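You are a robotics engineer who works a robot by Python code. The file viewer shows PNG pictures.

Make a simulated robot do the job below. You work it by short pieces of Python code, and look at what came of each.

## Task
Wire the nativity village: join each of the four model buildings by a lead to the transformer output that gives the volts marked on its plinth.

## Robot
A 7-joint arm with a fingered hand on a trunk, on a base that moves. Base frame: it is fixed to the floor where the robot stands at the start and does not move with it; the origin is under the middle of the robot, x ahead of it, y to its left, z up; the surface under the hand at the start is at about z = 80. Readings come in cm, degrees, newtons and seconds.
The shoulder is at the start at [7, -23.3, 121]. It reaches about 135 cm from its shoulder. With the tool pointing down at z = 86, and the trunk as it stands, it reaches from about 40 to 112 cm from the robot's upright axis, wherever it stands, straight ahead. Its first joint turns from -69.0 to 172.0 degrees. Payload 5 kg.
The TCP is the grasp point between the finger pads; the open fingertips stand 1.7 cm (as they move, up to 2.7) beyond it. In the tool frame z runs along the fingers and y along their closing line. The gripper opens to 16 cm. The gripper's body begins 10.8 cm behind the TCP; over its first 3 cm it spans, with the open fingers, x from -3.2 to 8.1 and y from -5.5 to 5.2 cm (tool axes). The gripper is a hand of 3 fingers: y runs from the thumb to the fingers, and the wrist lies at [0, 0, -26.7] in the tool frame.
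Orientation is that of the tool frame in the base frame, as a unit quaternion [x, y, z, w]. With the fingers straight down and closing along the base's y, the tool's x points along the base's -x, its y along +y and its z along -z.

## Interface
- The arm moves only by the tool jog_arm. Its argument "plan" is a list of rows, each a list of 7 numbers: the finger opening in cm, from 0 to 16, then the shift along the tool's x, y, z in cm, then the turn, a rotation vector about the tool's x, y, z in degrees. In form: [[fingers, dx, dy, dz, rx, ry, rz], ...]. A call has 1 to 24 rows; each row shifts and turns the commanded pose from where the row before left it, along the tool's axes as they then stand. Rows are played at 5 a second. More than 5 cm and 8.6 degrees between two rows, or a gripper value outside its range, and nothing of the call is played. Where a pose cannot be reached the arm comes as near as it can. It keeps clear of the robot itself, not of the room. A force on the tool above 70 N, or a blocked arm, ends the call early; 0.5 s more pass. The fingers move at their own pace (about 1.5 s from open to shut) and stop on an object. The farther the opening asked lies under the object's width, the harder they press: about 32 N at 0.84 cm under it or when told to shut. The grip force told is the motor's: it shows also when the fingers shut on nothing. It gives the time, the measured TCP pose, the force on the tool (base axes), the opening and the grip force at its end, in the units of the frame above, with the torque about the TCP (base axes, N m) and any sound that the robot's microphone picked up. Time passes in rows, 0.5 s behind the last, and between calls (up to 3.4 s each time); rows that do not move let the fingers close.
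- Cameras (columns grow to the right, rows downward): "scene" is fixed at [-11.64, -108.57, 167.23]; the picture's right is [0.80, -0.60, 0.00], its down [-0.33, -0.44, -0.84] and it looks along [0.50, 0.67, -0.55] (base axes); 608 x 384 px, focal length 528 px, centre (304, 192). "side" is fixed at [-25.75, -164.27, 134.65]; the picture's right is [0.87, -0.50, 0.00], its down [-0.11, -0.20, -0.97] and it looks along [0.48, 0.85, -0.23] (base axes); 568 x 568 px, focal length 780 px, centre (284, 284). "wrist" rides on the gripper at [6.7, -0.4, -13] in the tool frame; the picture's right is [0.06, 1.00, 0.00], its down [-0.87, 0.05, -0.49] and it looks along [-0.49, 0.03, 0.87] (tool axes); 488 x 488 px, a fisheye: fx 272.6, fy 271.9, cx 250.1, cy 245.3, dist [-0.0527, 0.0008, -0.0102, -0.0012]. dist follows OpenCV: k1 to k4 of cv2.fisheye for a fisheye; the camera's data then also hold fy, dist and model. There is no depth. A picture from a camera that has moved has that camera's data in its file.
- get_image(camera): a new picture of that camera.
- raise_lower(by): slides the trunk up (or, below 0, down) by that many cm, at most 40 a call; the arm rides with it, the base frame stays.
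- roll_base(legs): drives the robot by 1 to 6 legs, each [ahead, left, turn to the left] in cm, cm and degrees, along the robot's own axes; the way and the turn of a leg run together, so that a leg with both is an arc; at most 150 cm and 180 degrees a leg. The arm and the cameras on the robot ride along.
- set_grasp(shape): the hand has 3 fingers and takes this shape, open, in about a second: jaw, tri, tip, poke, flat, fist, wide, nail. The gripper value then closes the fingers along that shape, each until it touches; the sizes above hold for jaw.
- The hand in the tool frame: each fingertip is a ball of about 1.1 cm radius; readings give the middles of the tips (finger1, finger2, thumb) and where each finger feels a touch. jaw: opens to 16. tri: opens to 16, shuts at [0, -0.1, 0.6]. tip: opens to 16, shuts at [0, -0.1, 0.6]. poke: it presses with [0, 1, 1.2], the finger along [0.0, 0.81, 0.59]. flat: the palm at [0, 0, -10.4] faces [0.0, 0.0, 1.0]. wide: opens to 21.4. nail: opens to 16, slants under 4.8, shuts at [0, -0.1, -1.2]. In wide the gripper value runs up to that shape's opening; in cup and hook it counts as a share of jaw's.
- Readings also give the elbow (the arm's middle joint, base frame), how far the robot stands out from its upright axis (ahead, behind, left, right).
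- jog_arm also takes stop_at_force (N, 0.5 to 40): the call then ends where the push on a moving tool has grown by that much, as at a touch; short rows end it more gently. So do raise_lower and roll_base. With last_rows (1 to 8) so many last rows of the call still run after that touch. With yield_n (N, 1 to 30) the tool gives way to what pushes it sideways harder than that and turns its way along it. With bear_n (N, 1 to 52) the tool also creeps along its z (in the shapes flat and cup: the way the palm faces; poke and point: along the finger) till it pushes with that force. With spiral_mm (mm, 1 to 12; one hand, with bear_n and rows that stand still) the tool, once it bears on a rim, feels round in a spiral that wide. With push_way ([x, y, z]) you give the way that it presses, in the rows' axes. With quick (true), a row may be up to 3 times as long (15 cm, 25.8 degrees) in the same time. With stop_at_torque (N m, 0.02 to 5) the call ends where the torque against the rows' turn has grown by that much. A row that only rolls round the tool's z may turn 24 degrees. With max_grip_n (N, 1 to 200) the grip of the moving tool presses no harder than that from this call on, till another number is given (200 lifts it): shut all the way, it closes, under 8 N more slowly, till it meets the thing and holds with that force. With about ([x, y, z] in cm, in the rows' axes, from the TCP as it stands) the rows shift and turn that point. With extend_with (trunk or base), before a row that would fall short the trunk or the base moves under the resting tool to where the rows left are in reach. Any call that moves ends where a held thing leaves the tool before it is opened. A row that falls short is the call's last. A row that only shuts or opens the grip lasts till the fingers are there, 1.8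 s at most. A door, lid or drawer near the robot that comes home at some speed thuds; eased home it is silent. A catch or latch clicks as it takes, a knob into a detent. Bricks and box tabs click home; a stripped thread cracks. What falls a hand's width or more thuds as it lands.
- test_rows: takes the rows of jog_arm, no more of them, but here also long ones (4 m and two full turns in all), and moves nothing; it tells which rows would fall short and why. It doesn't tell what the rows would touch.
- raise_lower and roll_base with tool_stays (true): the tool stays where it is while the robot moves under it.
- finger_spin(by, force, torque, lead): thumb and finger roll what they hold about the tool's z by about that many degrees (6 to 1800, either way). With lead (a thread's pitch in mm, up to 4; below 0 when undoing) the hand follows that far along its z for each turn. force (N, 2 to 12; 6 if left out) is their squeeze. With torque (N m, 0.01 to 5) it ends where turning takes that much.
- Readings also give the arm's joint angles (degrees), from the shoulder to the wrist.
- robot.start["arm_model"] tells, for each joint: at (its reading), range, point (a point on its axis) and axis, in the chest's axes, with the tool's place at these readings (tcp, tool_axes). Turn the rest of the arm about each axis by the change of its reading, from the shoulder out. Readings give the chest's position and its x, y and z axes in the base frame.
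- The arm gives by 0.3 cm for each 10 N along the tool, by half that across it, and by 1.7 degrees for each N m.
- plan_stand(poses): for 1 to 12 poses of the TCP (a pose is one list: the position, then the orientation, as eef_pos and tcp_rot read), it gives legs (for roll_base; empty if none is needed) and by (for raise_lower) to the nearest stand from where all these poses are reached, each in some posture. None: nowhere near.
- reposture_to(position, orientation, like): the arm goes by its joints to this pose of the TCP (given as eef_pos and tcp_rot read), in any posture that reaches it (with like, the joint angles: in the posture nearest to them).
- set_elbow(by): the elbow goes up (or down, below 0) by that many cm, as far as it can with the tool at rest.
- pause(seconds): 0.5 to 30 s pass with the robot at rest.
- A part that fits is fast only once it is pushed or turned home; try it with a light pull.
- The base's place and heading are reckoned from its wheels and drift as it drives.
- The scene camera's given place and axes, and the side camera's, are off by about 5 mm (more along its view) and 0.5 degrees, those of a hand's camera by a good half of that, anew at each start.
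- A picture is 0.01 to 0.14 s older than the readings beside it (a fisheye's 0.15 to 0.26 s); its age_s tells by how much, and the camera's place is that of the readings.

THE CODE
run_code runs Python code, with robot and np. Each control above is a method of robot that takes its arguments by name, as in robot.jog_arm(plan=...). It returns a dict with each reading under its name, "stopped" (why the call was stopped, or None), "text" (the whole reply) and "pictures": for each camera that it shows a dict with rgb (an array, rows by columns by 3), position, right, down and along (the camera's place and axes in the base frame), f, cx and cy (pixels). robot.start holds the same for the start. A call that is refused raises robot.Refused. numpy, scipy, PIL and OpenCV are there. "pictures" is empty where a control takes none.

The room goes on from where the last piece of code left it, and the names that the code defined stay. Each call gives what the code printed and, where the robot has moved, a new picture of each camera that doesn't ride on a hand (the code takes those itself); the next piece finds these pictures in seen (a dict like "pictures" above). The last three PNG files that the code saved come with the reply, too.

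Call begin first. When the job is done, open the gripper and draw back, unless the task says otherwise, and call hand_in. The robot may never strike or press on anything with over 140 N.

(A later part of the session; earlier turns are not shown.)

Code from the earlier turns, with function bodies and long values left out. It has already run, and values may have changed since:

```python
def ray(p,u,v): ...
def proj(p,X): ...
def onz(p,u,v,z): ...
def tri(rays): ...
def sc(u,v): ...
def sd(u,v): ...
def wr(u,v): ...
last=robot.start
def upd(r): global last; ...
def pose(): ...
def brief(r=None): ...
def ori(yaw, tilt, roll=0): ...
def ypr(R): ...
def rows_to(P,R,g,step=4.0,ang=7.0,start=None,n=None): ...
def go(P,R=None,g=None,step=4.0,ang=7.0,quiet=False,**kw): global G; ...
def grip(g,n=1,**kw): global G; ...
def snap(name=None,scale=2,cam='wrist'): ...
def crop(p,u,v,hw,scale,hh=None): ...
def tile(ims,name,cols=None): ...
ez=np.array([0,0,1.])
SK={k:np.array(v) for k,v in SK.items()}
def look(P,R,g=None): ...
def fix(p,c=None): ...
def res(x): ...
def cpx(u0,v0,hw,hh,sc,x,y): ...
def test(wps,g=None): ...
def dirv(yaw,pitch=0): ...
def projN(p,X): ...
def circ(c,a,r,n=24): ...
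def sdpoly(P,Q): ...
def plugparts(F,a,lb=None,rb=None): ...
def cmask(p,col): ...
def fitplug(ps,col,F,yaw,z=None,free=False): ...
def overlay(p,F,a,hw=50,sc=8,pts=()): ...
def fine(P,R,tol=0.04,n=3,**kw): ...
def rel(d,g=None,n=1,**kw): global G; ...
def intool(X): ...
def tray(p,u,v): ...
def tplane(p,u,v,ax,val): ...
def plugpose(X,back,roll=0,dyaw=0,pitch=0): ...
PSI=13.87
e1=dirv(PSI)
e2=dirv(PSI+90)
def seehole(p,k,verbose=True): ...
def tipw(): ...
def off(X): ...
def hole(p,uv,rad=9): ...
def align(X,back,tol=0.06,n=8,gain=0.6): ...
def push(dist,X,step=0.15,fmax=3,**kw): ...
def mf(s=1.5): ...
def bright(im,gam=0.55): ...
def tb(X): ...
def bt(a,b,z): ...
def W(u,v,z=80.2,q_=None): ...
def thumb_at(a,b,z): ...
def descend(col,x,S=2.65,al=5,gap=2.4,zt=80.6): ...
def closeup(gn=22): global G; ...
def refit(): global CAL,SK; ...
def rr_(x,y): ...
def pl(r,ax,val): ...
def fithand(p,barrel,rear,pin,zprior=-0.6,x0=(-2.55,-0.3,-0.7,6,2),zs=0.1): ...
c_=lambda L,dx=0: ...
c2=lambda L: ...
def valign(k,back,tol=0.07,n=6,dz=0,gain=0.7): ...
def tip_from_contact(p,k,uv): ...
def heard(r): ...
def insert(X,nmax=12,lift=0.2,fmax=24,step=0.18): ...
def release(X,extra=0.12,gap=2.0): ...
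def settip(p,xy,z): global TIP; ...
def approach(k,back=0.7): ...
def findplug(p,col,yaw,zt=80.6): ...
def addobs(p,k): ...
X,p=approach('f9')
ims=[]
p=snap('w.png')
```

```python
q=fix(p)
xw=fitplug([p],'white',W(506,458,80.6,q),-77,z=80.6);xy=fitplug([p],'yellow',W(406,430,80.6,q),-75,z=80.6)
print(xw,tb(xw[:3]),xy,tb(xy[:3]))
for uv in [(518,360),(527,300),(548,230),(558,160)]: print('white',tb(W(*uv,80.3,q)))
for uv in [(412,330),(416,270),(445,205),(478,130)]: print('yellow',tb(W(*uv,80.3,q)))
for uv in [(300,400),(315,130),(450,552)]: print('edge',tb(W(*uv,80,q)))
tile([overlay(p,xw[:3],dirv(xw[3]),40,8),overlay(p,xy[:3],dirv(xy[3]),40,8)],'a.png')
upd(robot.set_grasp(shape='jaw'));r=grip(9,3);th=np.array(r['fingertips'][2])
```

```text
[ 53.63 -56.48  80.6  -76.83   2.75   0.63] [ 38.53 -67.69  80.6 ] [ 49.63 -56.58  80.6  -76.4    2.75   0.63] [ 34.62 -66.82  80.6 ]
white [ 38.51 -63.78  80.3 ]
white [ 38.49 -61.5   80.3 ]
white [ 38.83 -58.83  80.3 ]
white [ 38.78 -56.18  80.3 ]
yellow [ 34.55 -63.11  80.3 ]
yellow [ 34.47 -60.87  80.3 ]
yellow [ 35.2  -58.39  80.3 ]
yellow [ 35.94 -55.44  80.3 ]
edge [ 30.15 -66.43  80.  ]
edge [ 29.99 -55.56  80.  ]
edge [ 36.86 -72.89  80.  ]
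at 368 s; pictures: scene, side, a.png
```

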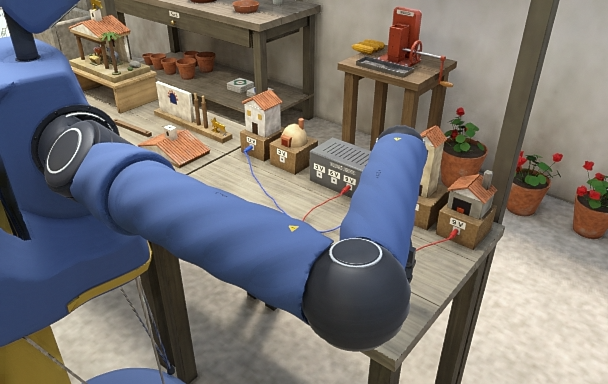

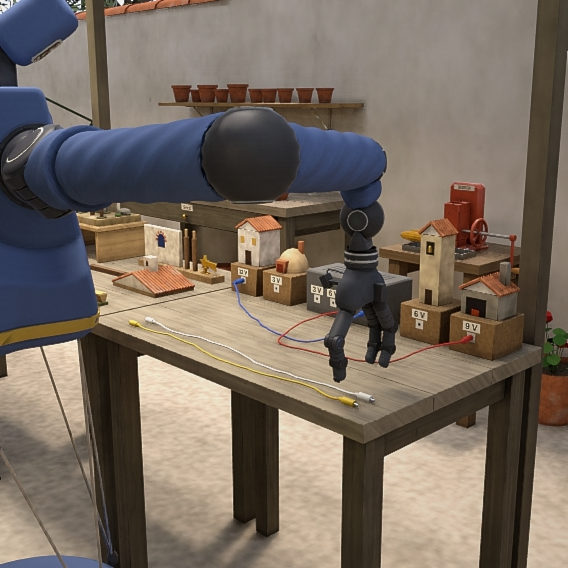

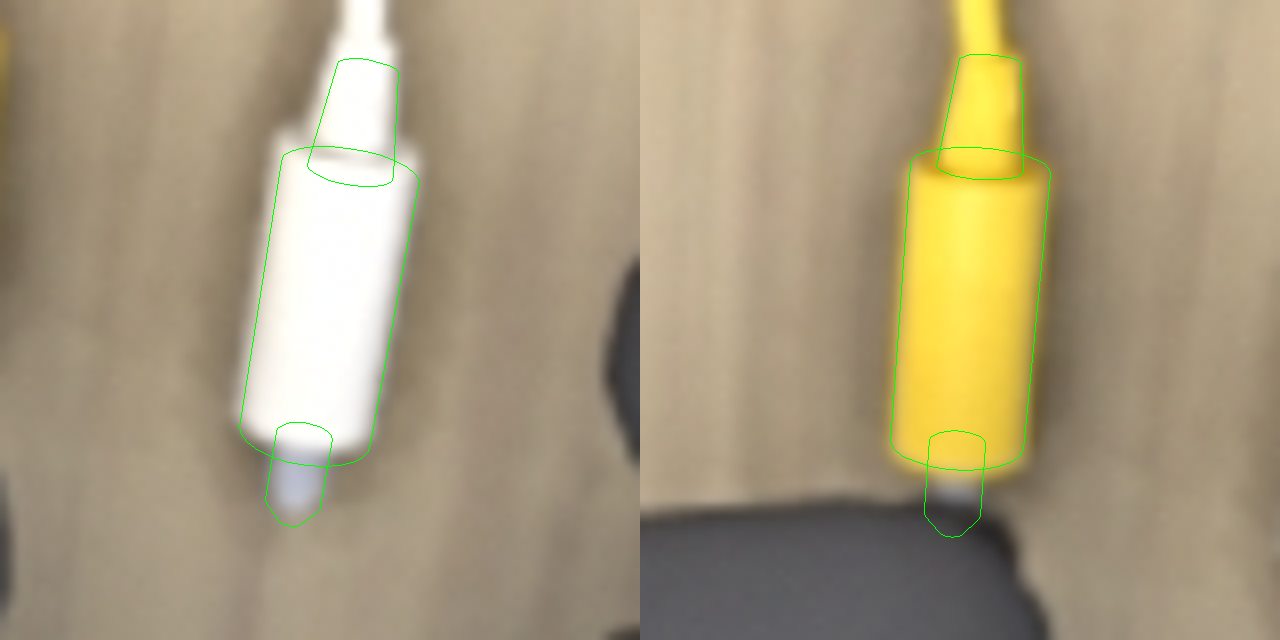

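```python
R=ori(PSI-90,0,3)
go(thumb_at(36.6,-62.2,83.2),R,step=2)
go(thumb_at(36.6,-62.2,81.45),R,step=0.4,stop_at_force=3);print(last.get('touch'))
ims=[]
for a_,b_ in [(36.8,-65.3),(38.5,-65.8),(41,-65.8)]:
    r=go(thumb_at(a_,b_,81.45),R,step=0.6,stop_at_force=6);print(r.get('touch'))
    p=snap();ims.append(crop(p,190,240,90,3))
    if r['stopped']: break
tile(ims,'a.png')
rel(-e1*0.4);rel(ez*6,n=3)
upd(robot.set_grasp(shape='nail'));grip(3.3,2)
go(bt(42.7,-65,86),ori(-72,0));upd(robot.pause(seconds=.7))
p=snap('w.png')
```

```text
t 369.3 pos [55.94, -49.98, 84.12] ypr [-76.2   -0.13   2.95] F [0.2, 0.2, 0.7] gap 8.91 gf 0.1 stop None
t 371.5 pos [55.98, -50.5, 82.04] ypr [-75.94  -0.02   3.19] F [-0.1, 0.4, 0.4] gap 8.91 gf 0.1 stop None
None
t 373.1 pos [56.75, -53.19, 82.36] ypr [-75.94  -0.02   3.19] F [-0.2, -0.2, 1.3] gap 8.91 gf 0.0 stop None
None
t 374.3 pos [58.51, -53.33, 82.18] ypr [-76.35   0.24   2.66] F [-0.2, 0.1, 0.2] gap 9.02 gf 0.1 stop None
None
t 375.8 pos [61.14, -52.59, 82.03] ypr [-76.43  -0.3    2.98] F [-0.3, 0.4, 0.7] gap 9.03 gf 0.0 stop None
None
t 382.4 pos [57.18, -52.82, 86.08] ypr [-72.09   0.25   0.04] F [0.9, 0.3, -0.1] gap 3.24 gf 0.1 stop None
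at 383 s; pictures: scene, side, a.png, w.png
```

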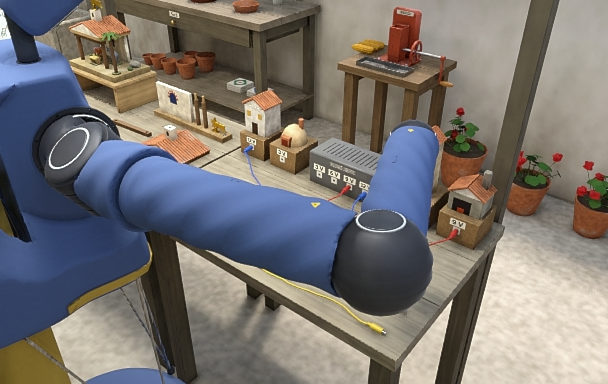

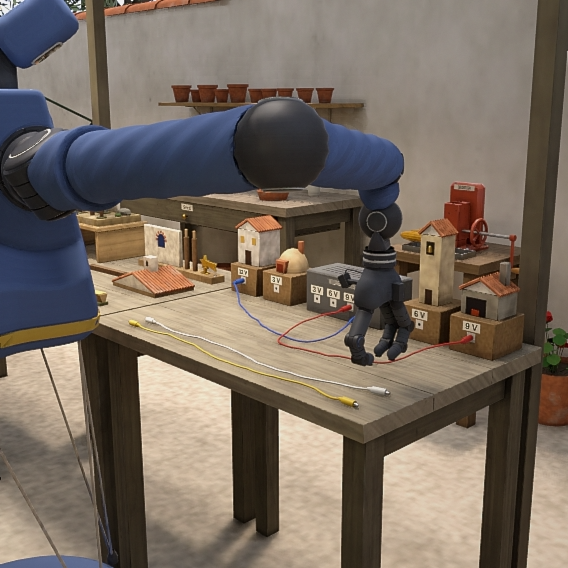

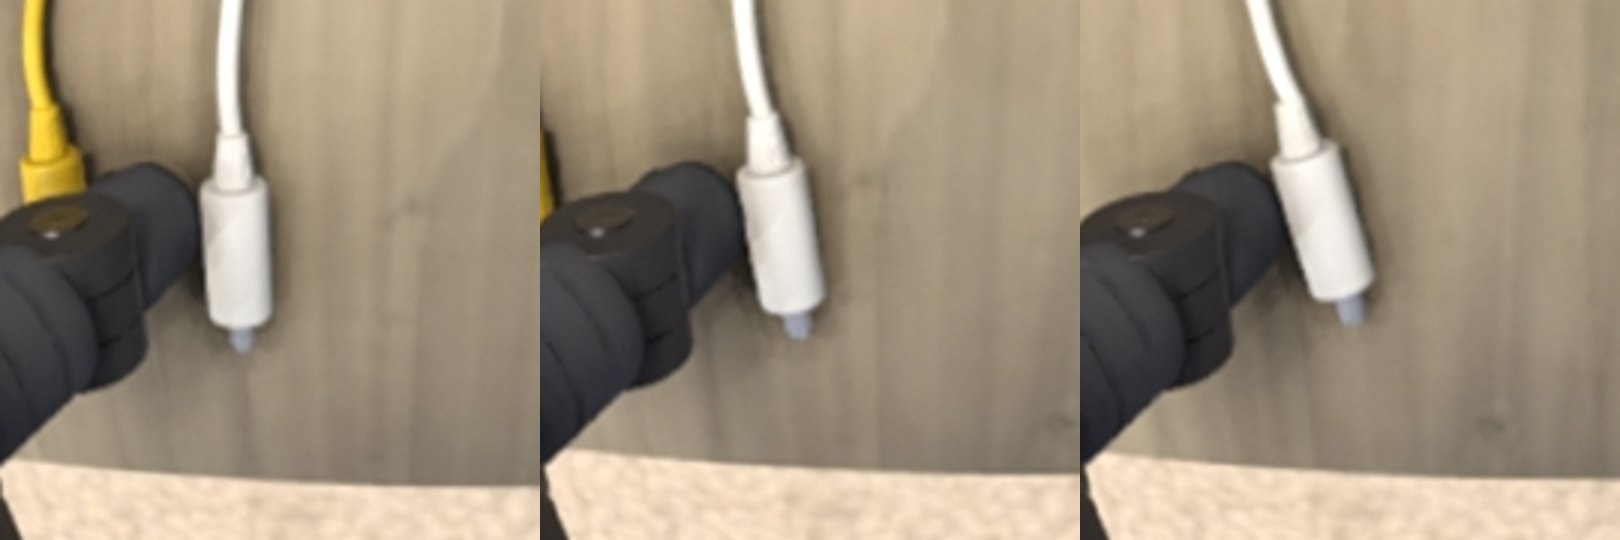

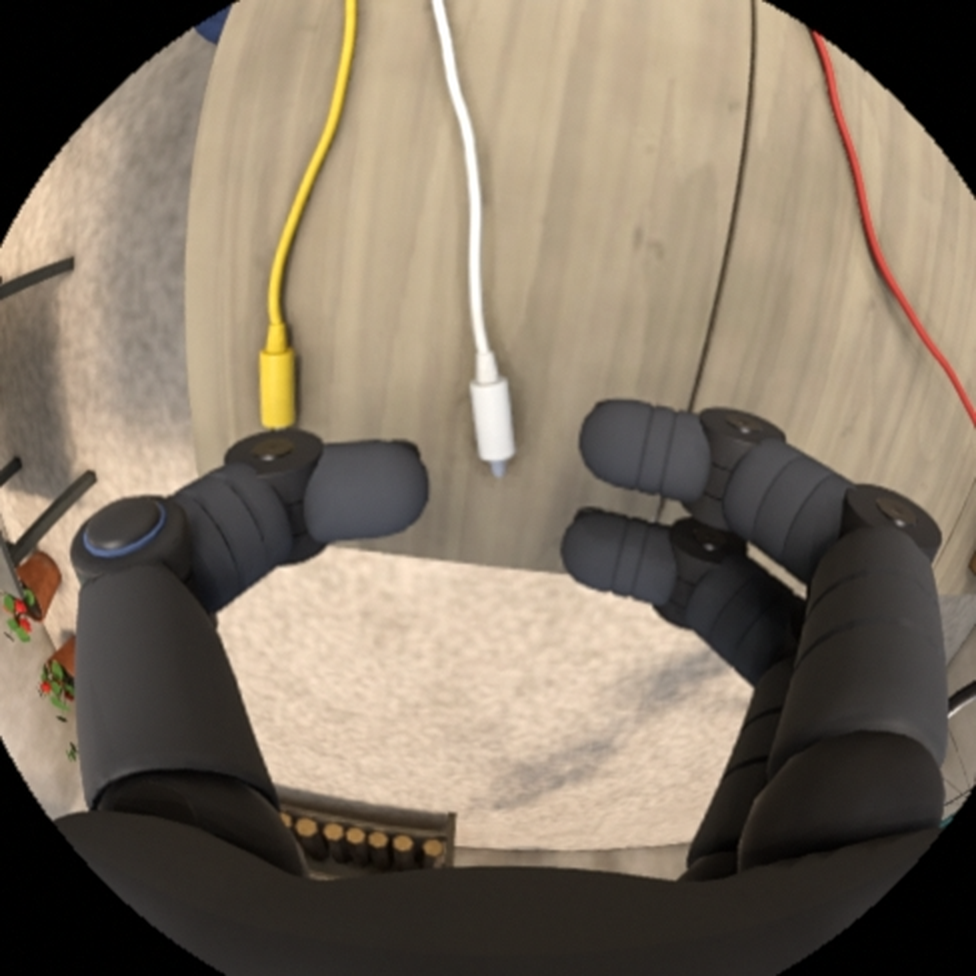

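```python
_cm=cmask
def cmask(p,col):
    if col!='white': return _cm(p,col)
    I=p['rgb'].astype(float);m=np.minimum(I[...,0],I[...,2]*1.05)
    hi=np.percentile(m[170:300,215:285],94)
    return np.clip((m-0.62*hi)/(0.22*hi),0,1)*np.clip((I[...,0]-I[...,2]+14)/10,0,1)
x=fitplug([p],'white',W(496,455,80.6,fix(p)),-62,z=80.6);print(x)
overlay(p,x[:3],dirv(x[3]),40,8).save('b.png')
x=descend('white',x,S=2.65,gap=2.5)
```

```text
[ 57.87 -55.07  80.6  -62.38   2.74   0.63]
t 384.1 pos [56.48, -52.51, 82.46] ypr [-57.49  -0.2   -0.11] F [0.2, -0.4, -0.5] gap 2.24 gf 0.0 stop None
t 385.2 pos [56.57, -52.83, 80.73] ypr [-56.82   0.05   0.16] F [0.2, 0.5, 0.2] gap 2.42 gf 0.2 stop None
t 387.2 pos [56.49, -52.82, 79.91] ypr [-56.82   0.05   0.16] F [0.8, 0.0, 0.5] gap 2.45 gf 0.0 stop stopped in row 8: the force on the tool changed by as much as was asked; the commanded pose now lies on the row's line, as far along as the tool got
None
fit [ 57.98 -55.09  80.63 -62.27   2.73   0.59] tool [-2.72  0.02 -0.72] al 5.456333562014521 corr [0.27 0.07 0.  ]
fit [ 58.06 -55.29  80.56 -63.04   2.73   0.61] tool [-2.91 -0.46 -0.72] al 6.221162522390067 corr [ 0.01 -0.32  0.  ]
fit [ 57.97 -55.18  80.63 -62.45   2.73   0.61] tool [-2.53 -0.13 -0.72] al 5.6292012489072505 corr [0.04 0.16 0.  ]
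at 390 s; pictures: scene, side, b.png, a.png
```

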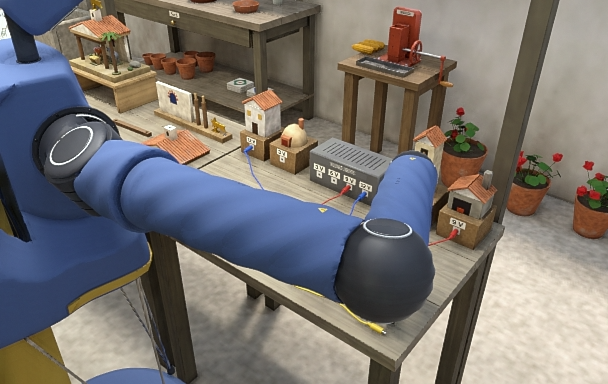

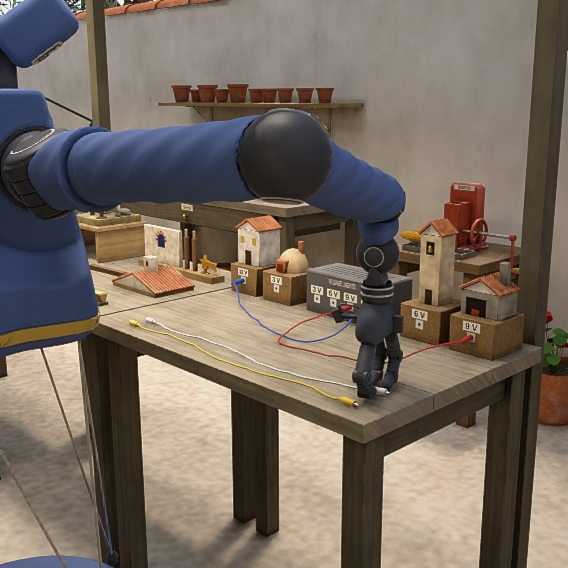

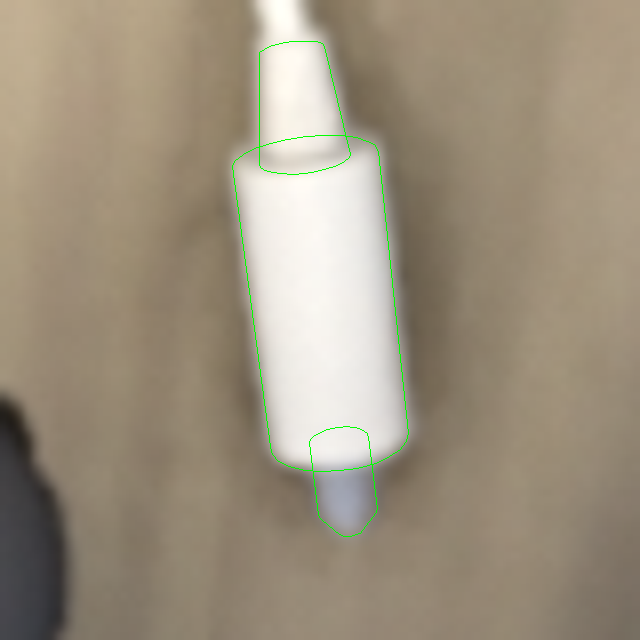

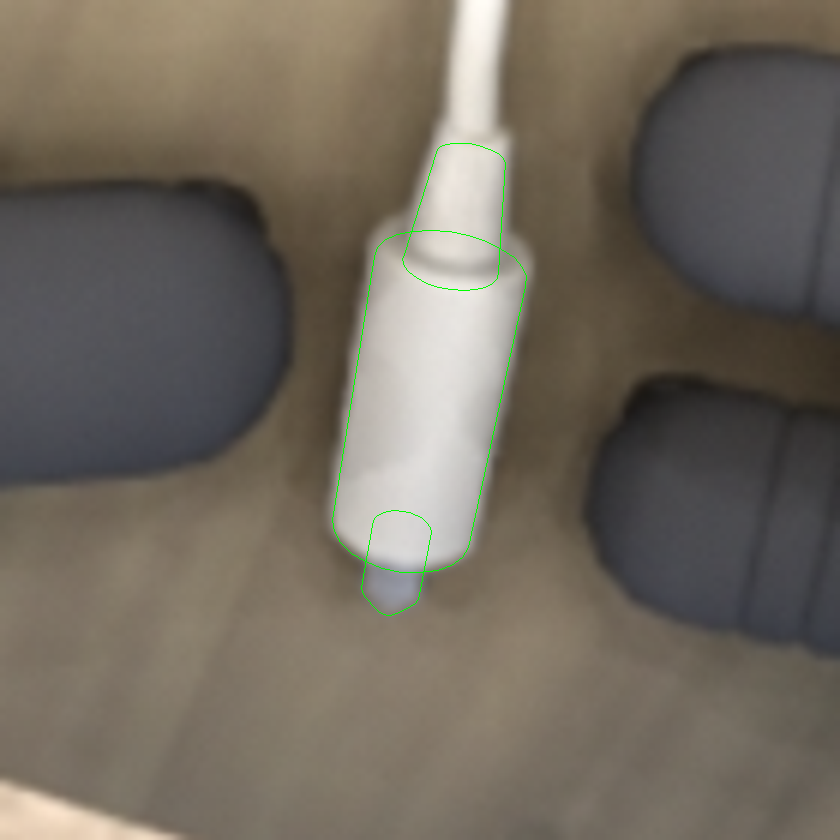

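```python
rel(-dirv(x[3])*0.15);upd(robot.pause(seconds=.5));p=snap()
x=fitplug([p],'white',x[:3],x[3],z=pose()[0][2]+0.72);print(intool(x[:3]),pose()[0])
bright(crop(p,248,255,32,10,52),.9).save('a.png')
```

```text
[-2.52 -0.23 -0.72] [ 56.76 -53.    79.87]
at 391 s; pictures: scene, side, a.png
```

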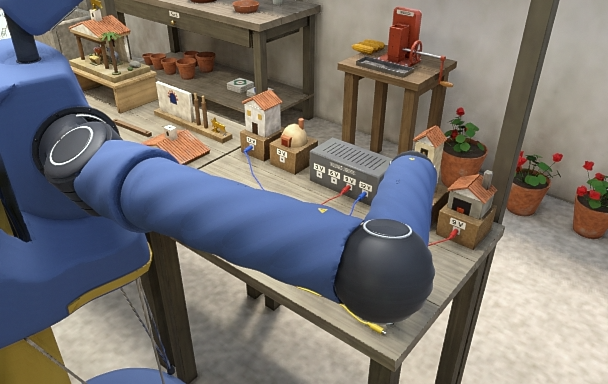

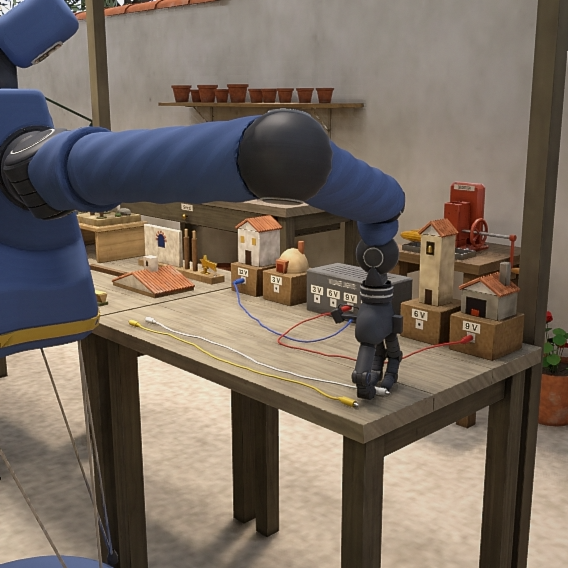

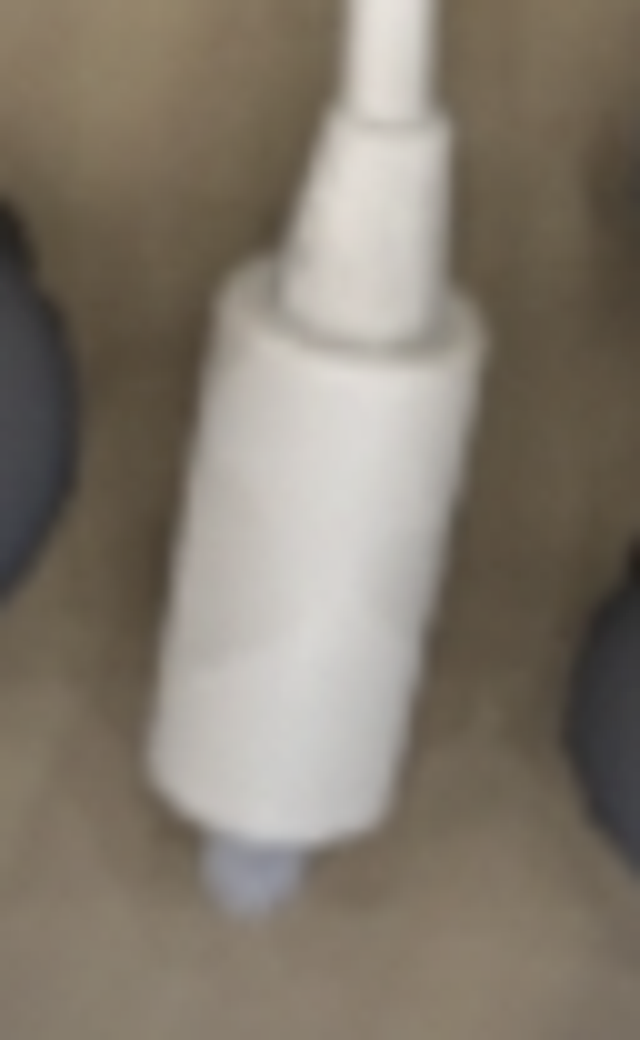

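```python
for i in range(3):
    rel(-dirv(x[3])*0.1+ez*0.02);upd(robot.pause(seconds=.5));p=snap()
    x=fitplug([p],'white',x[:3],x[3],z=pose()[0][2]+0.72);t_=intool(x[:3]);print(t_,pose()[0])
    if t_[0]<-2.62: break
if -2.88<t_[0]<-2.58: PP=closeup(22)
```

```text
[-2.75 -0.13 -0.72] [ 56.54 -52.69  79.95]
0.48 [[1.2, 0.32, -0.95], [-1.32, 0.35, -1.04], [-0.18, -0.71, -1.0]] [56.57, -52.7, 79.91]
0.45 [[1.2, 0.25, -0.75], [-1.45, 0.46, -1.05], [-0.16, -0.67, -0.86]] None
0.11 [[1.11, 0.28, -0.36], [-1.39, 0.37, -0.74], [-0.3, -0.57, -0.75]] 22.4
0.11 [[1.11, 0.29, -0.42], [-1.34, 0.4, -0.83], [-0.32, -0.68, -0.7]] [[1.54, 1.05, -1.09], [-1.56, 1.08, -1.22], [-0.07, -1.3, -1.27]]
at 400 s; pictures: scene, side, a.png
```

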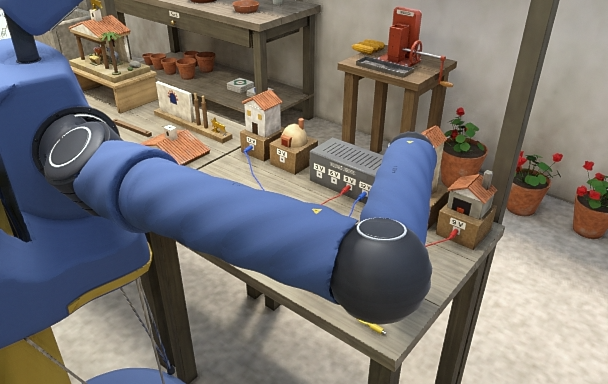

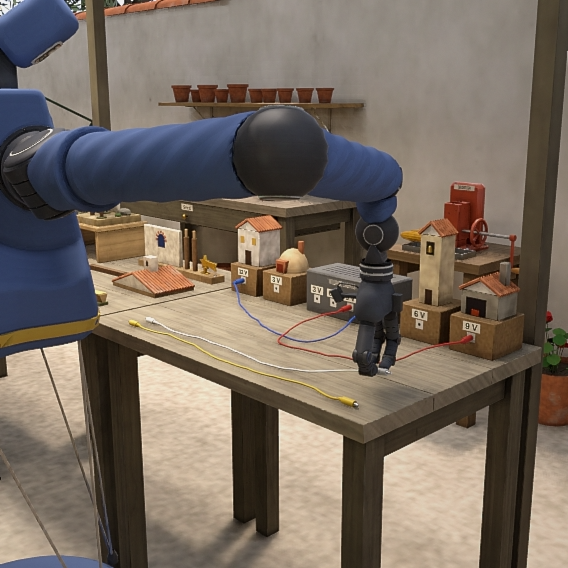

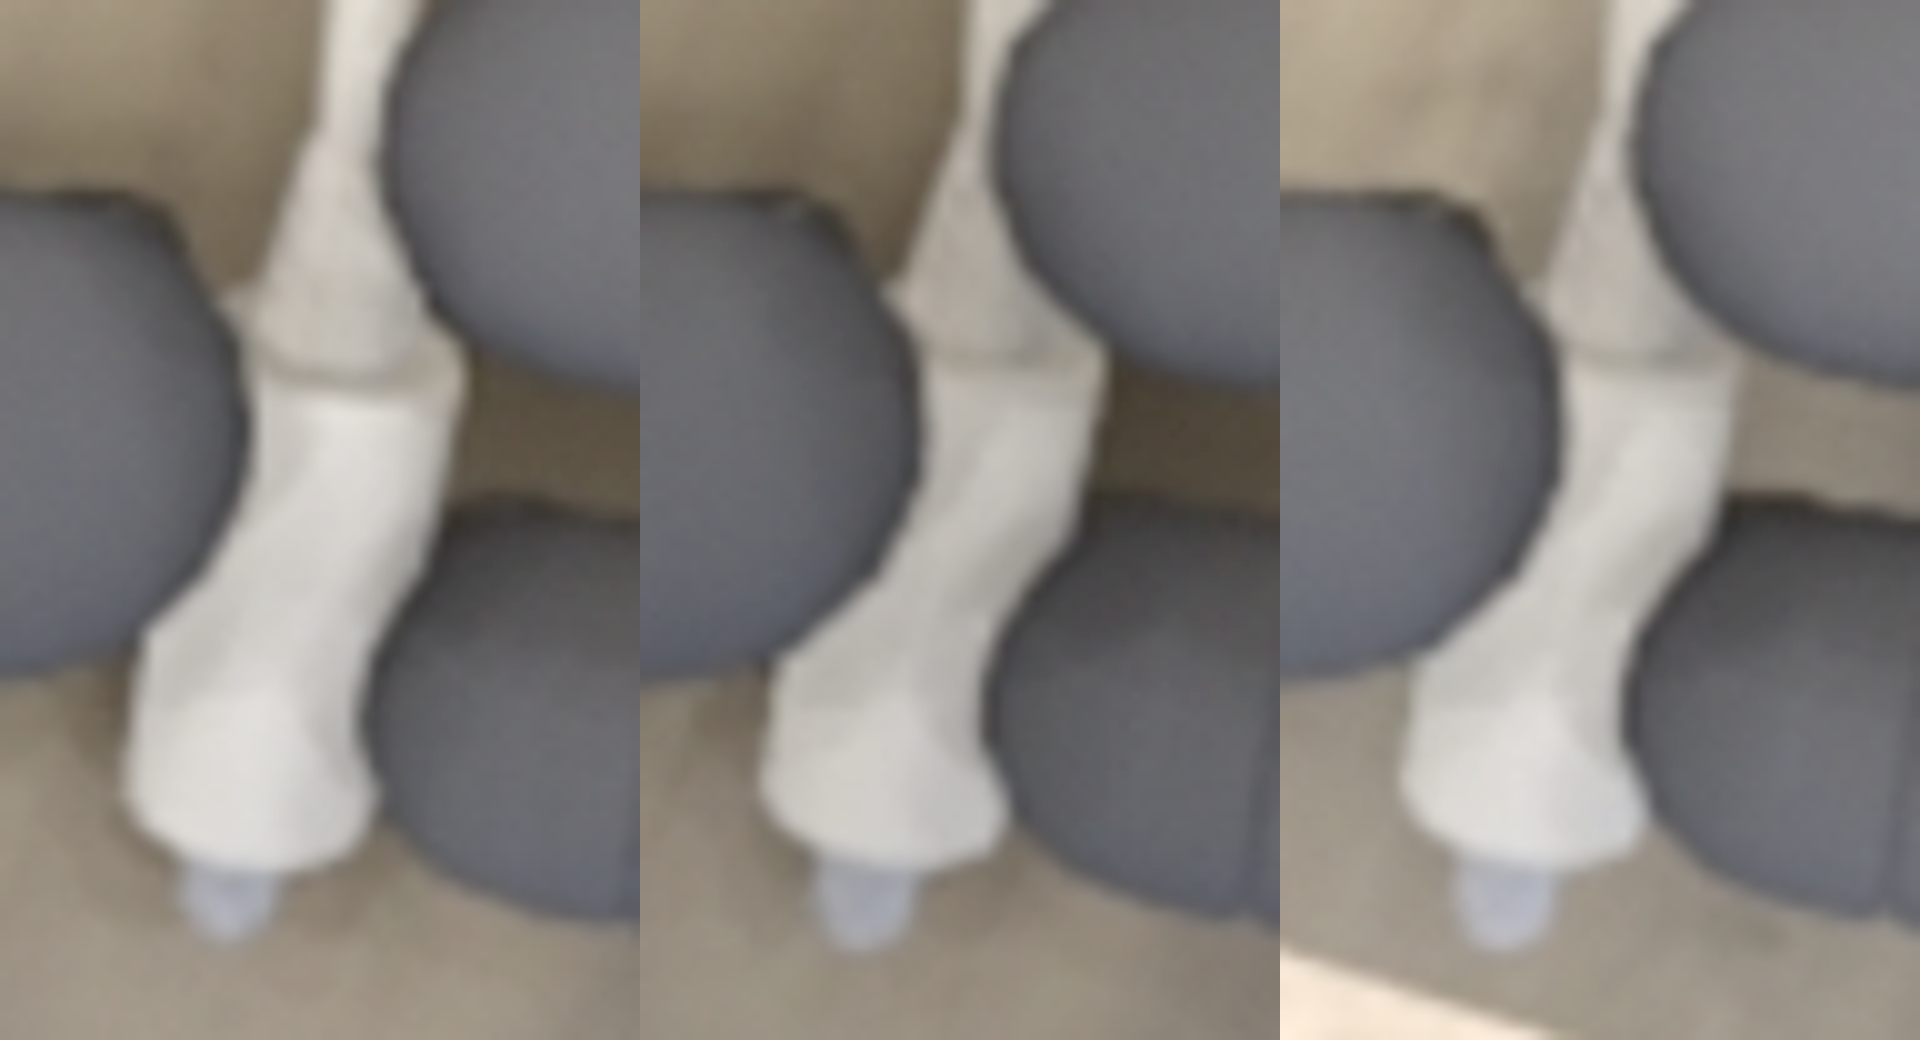

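```python
TIP=np.array([-3.6,-0.4,-0.95]);AL=7
go(bt(52,-59,87),ori(-25,0),step=1.2,ang=5)
P,R=plugpose(SK['b6'],8)
go(P+ez*2.5,R,step=1.2,ang=5)
P,R=plugpose(SK['b6'],2.5)
go(P,R,step=0.8,stop_at_force=4)
upd(robot.pause(seconds=.5));p=snap('w.png');print(last['touch'],last['grasp_force'],last['joint angles'])
q=snap(cam='side');q2=snap(cam='scene')
tile([crop(q,425,260,70,6,90),crop(q2,420,165,70,6,90)],'b.png')
bright(crop(p,243,275,42,10,58),.75).save('a.png');seehole(p,'b6')
```

```text
t 402.3 pos [64.59, -44.71, 86.81] ypr [-24.82   0.14  -0.09] F [0.5, 0.8, 0.0] gap 0.11 gf 22.1 stop None
t 405.0 pos [73.07, -34.97, 85.56] ypr [20.39 -0.04 -0.23] F [-0.3, -0.5, -0.6] gap 0.1 gf 21.7 stop None
t 407.8 pos [78.17, -33.76, 83.04] ypr [20.85 -0.11  0.02] F [-0.3, 0.2, -0.2] gap 0.1 gf 22.1 stop None
[[1.02, 0.21, -0.46], [-1.36, 0.52, -0.68], [-0.21, -0.63, -0.57]] 21.7 [111.8, 43.6, -125.8, 100.5, -67.3, 11.4, 33.6]
hole px [230.83 328.54] pred [231.22 326.75] on face de2,dz -0.01598401811605414 0.1604616495173019
at 409 s; pictures: scene, side, w.png, b.png, a.png
```

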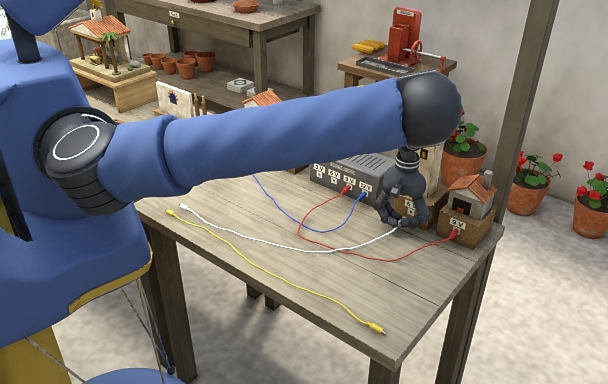

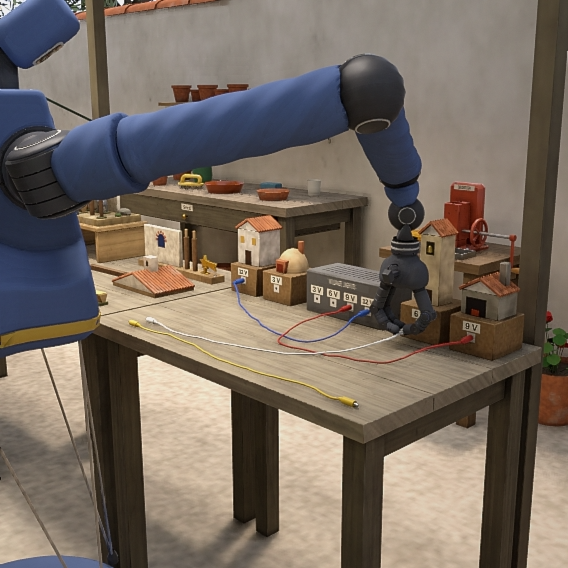

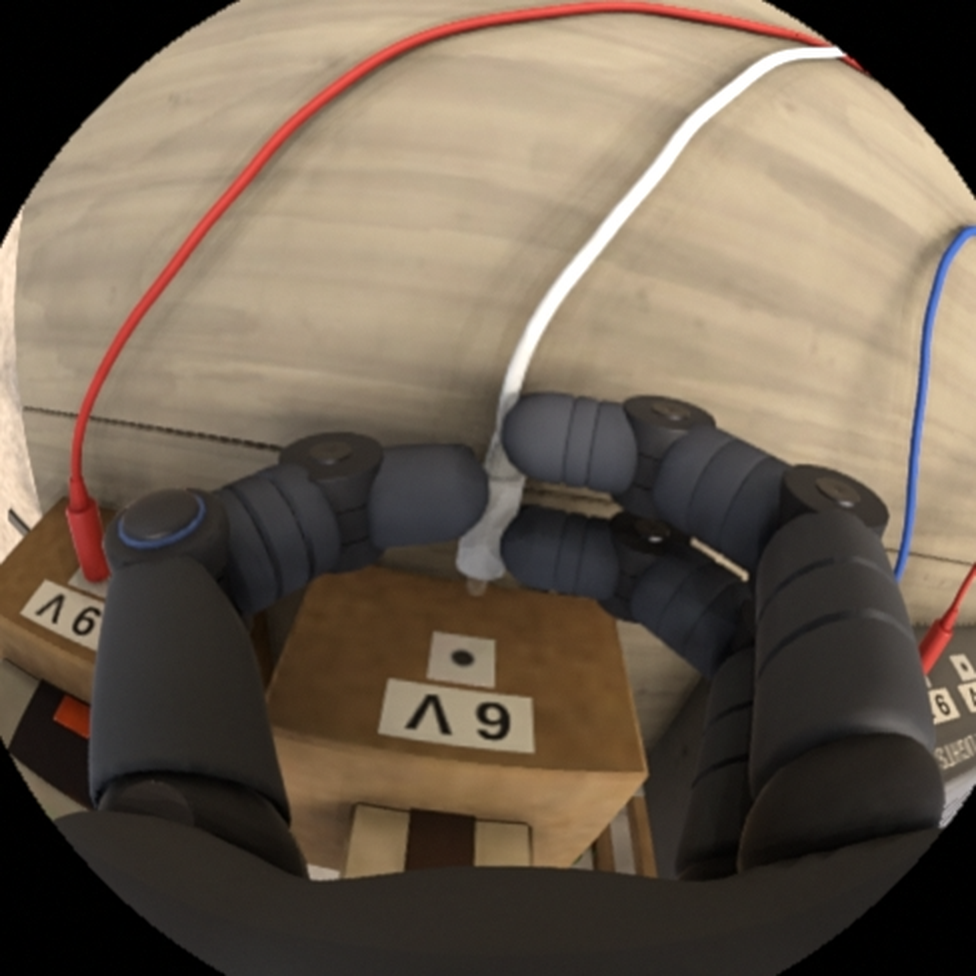

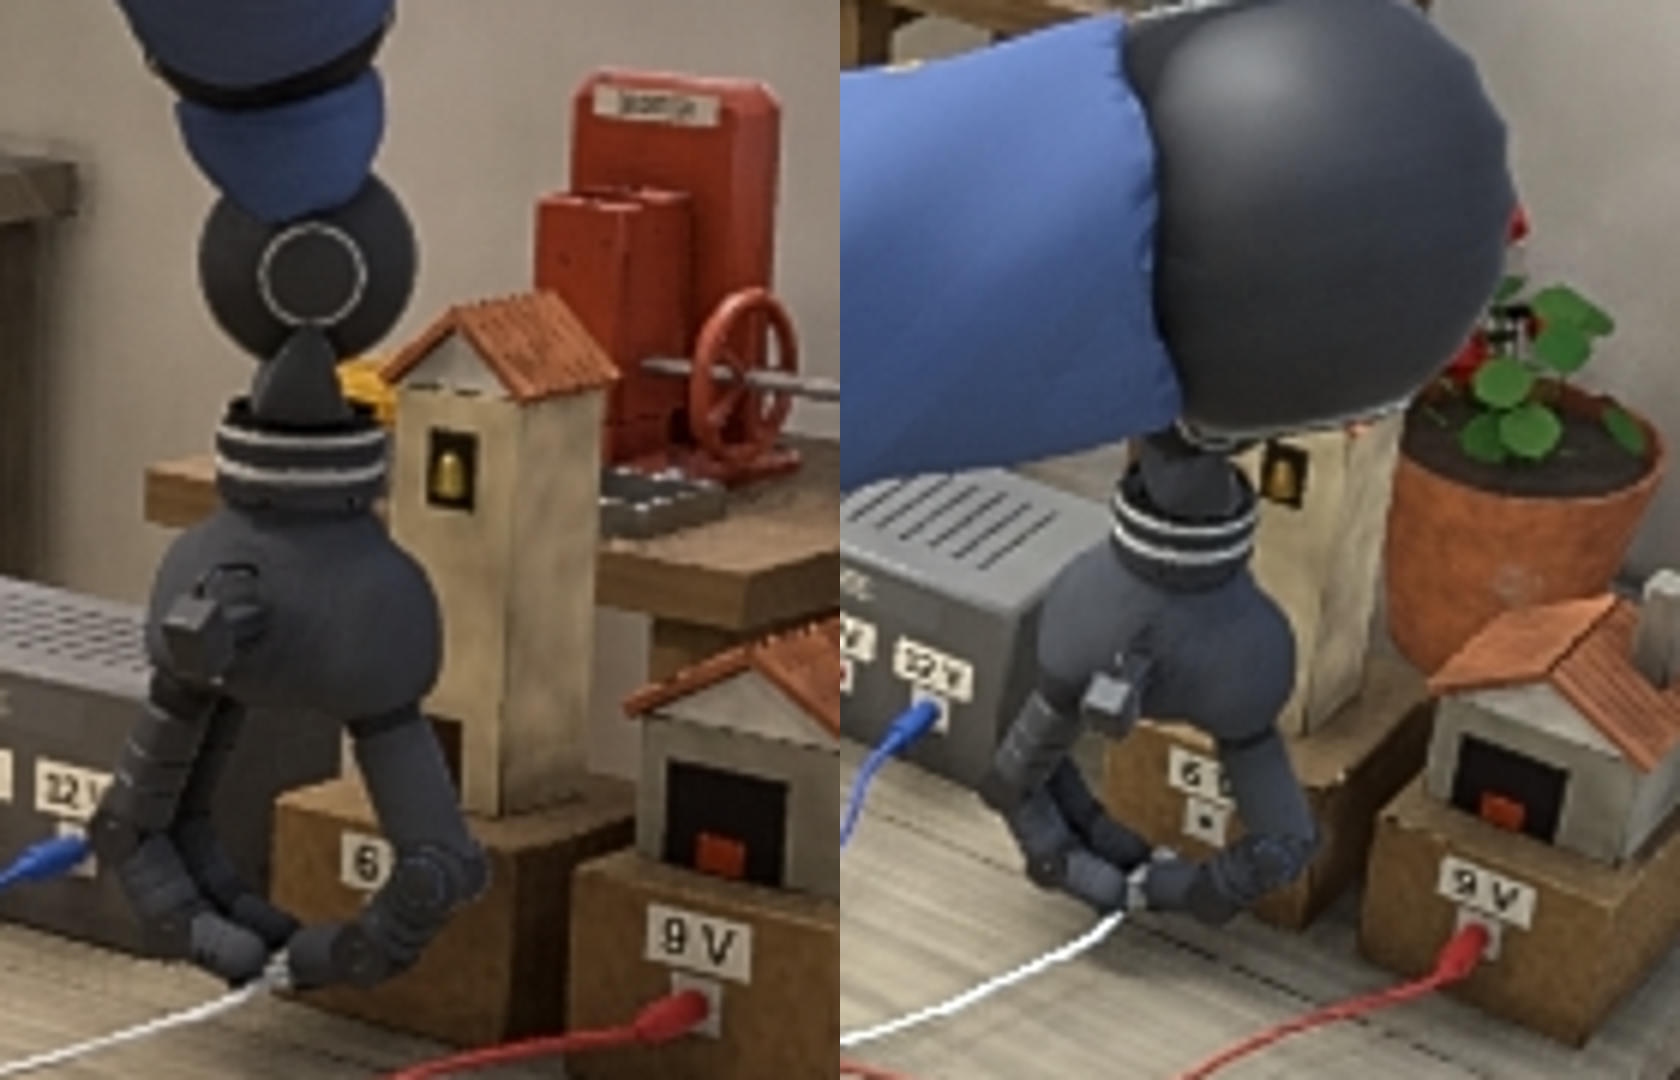

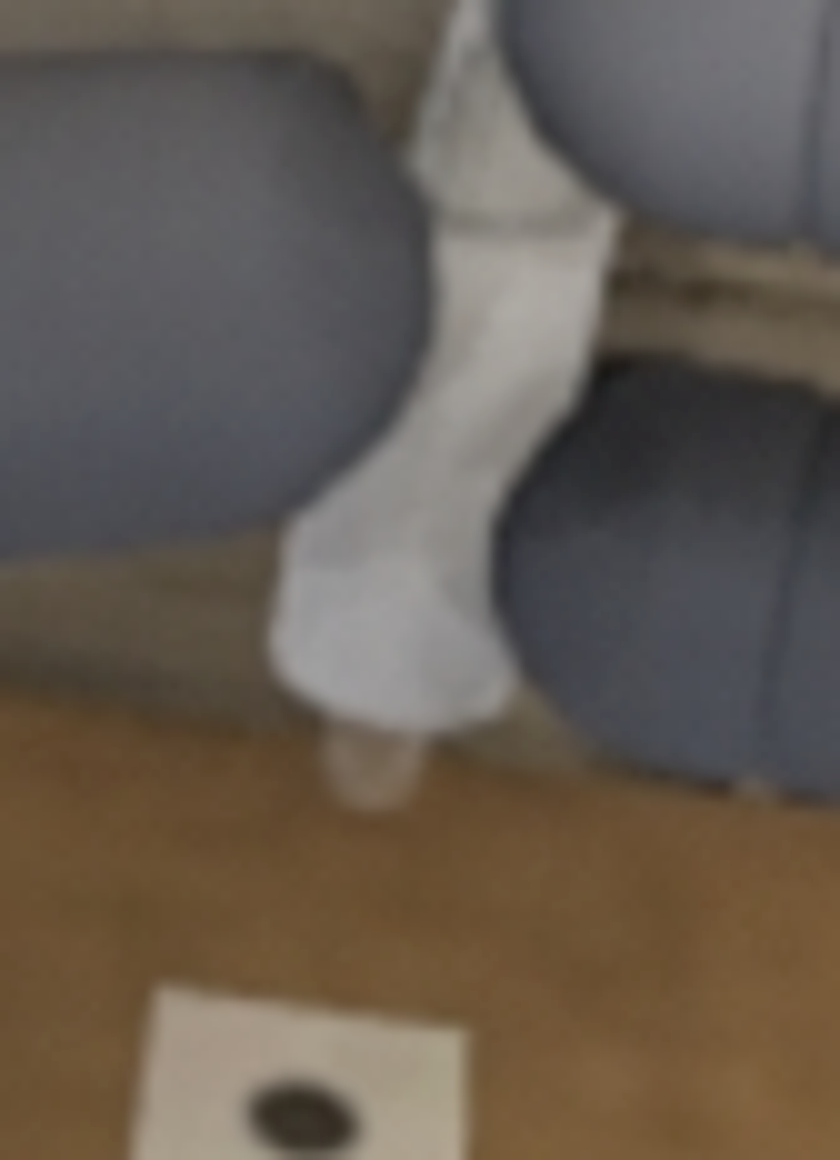

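```python
settip(p,(370,815),-0.88)
X,p=approach('b6')
```

```text
TIP [-3.72 -0.32 -0.88]
  vis off [-0.89  0.09  0.17]
  vis off [-0.88  0.08 -0.27]
  vis off [-0.8   0.03 -0.03]
off [ 0.1  -0.1   0.12] F(e1,e2,z) [-0.1   1.67  1.5 ] gap 0.05 touch [[1.03, 0.22, -0.24], [-1.45, 0.41, -0.8], [-0.2, -0.61, -0.63]] stopped in row 9: the force on the tool changed by as much as was asked; the commanded pose now lies on the row's line, as far along as the tool got []
[-0.56  1.98  1.11]
at 420 s; pictures: scene, side, a.png
```

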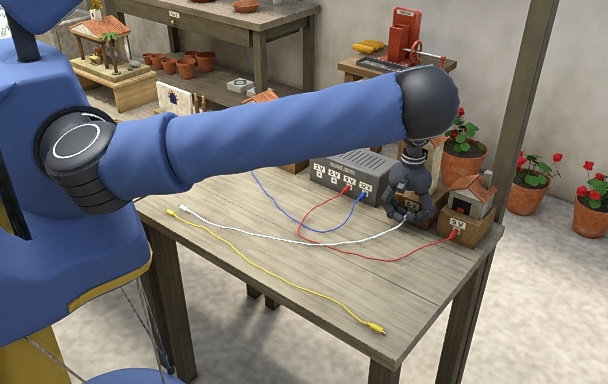

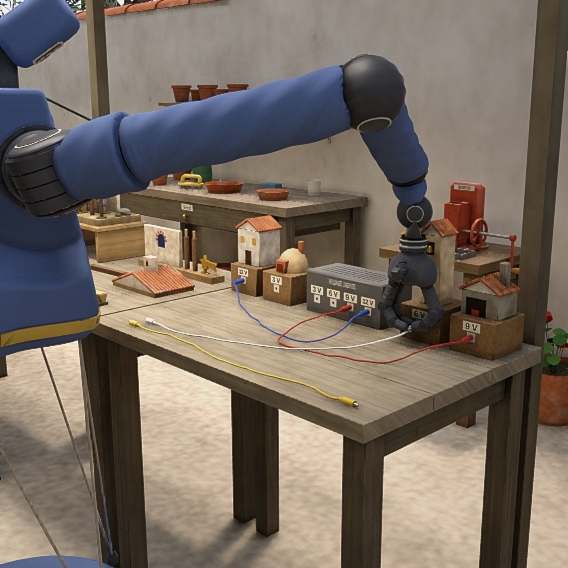

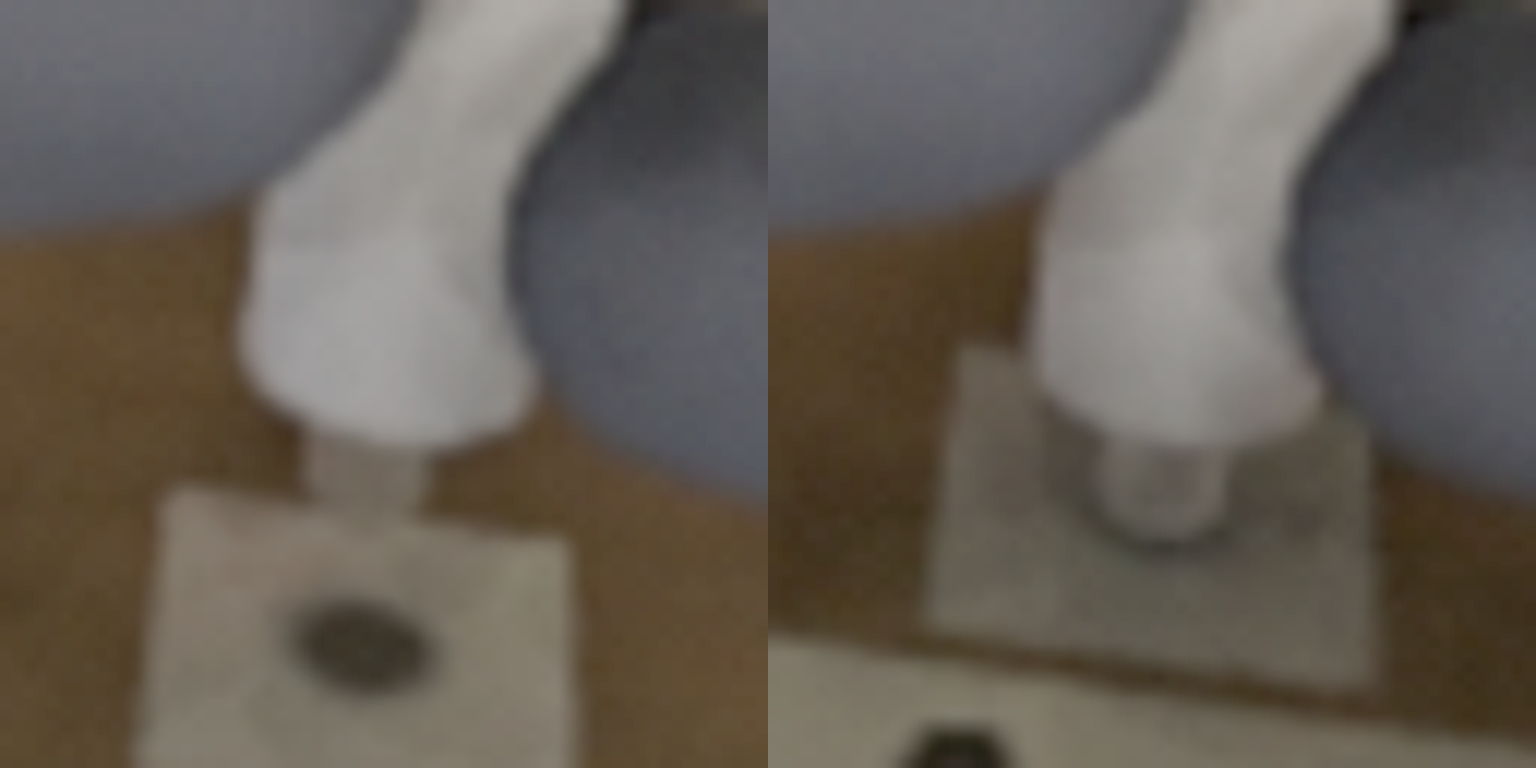

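```python
rel(e2*0.08+ez*0.06)
r=grip(0,3,max_grip_n=25);print(r['grasp_force'])
ok=insert(X,nmax=9,lift=0.36,fmax=16)
```

```text
24.8
0 off [0.12 0.08 0.04] F [-2.77  0.24  0.07] gf 24.8 gap 0.0 tq [0.01, -0.03, -0.01] t2 [-1.38, 0.48, -0.71] [] 
1 off [ 0.47 -0.11  0.  ] F [-5.27  0.17 -1.47] gf 24.4 gap 0.0 tq [-0.02, -0.03, 0.05] t2 [-1.36, 0.42, -0.67] [] 
2 off [0.48 0.07 0.12] F [-7.25  0.1  -2.98] gf 25.1 gap 0.0 tq [-0.05, 0.06, 0.01] t2 [-1.42, 0.37, -0.76] [] 
3 off [0.48 0.07 0.22] F [-10.77   0.5   -1.7 ] gf 24.7 gap 0.0 tq [0.04, -0.04, 0.0] t2 [-1.46, 0.39, -0.72] [] 
4 off [0.62 0.04 0.21] F [-13.24  -0.65  -1.24] gf 25.1 gap 0.0 tq [0.05, 0.01, -0.03] t2 [-1.42, 0.42, -0.69] [] 
5 off [1.02 0.18 0.19] F [-10.17  -1.64  -1.18] gf 25.1 gap 0.0 tq [0.02, -0.02, -0.06] t2 [-1.25, 0.42, -0.62] ['heard: snap']
at 429 s; pictures: scene, side, a.png
```

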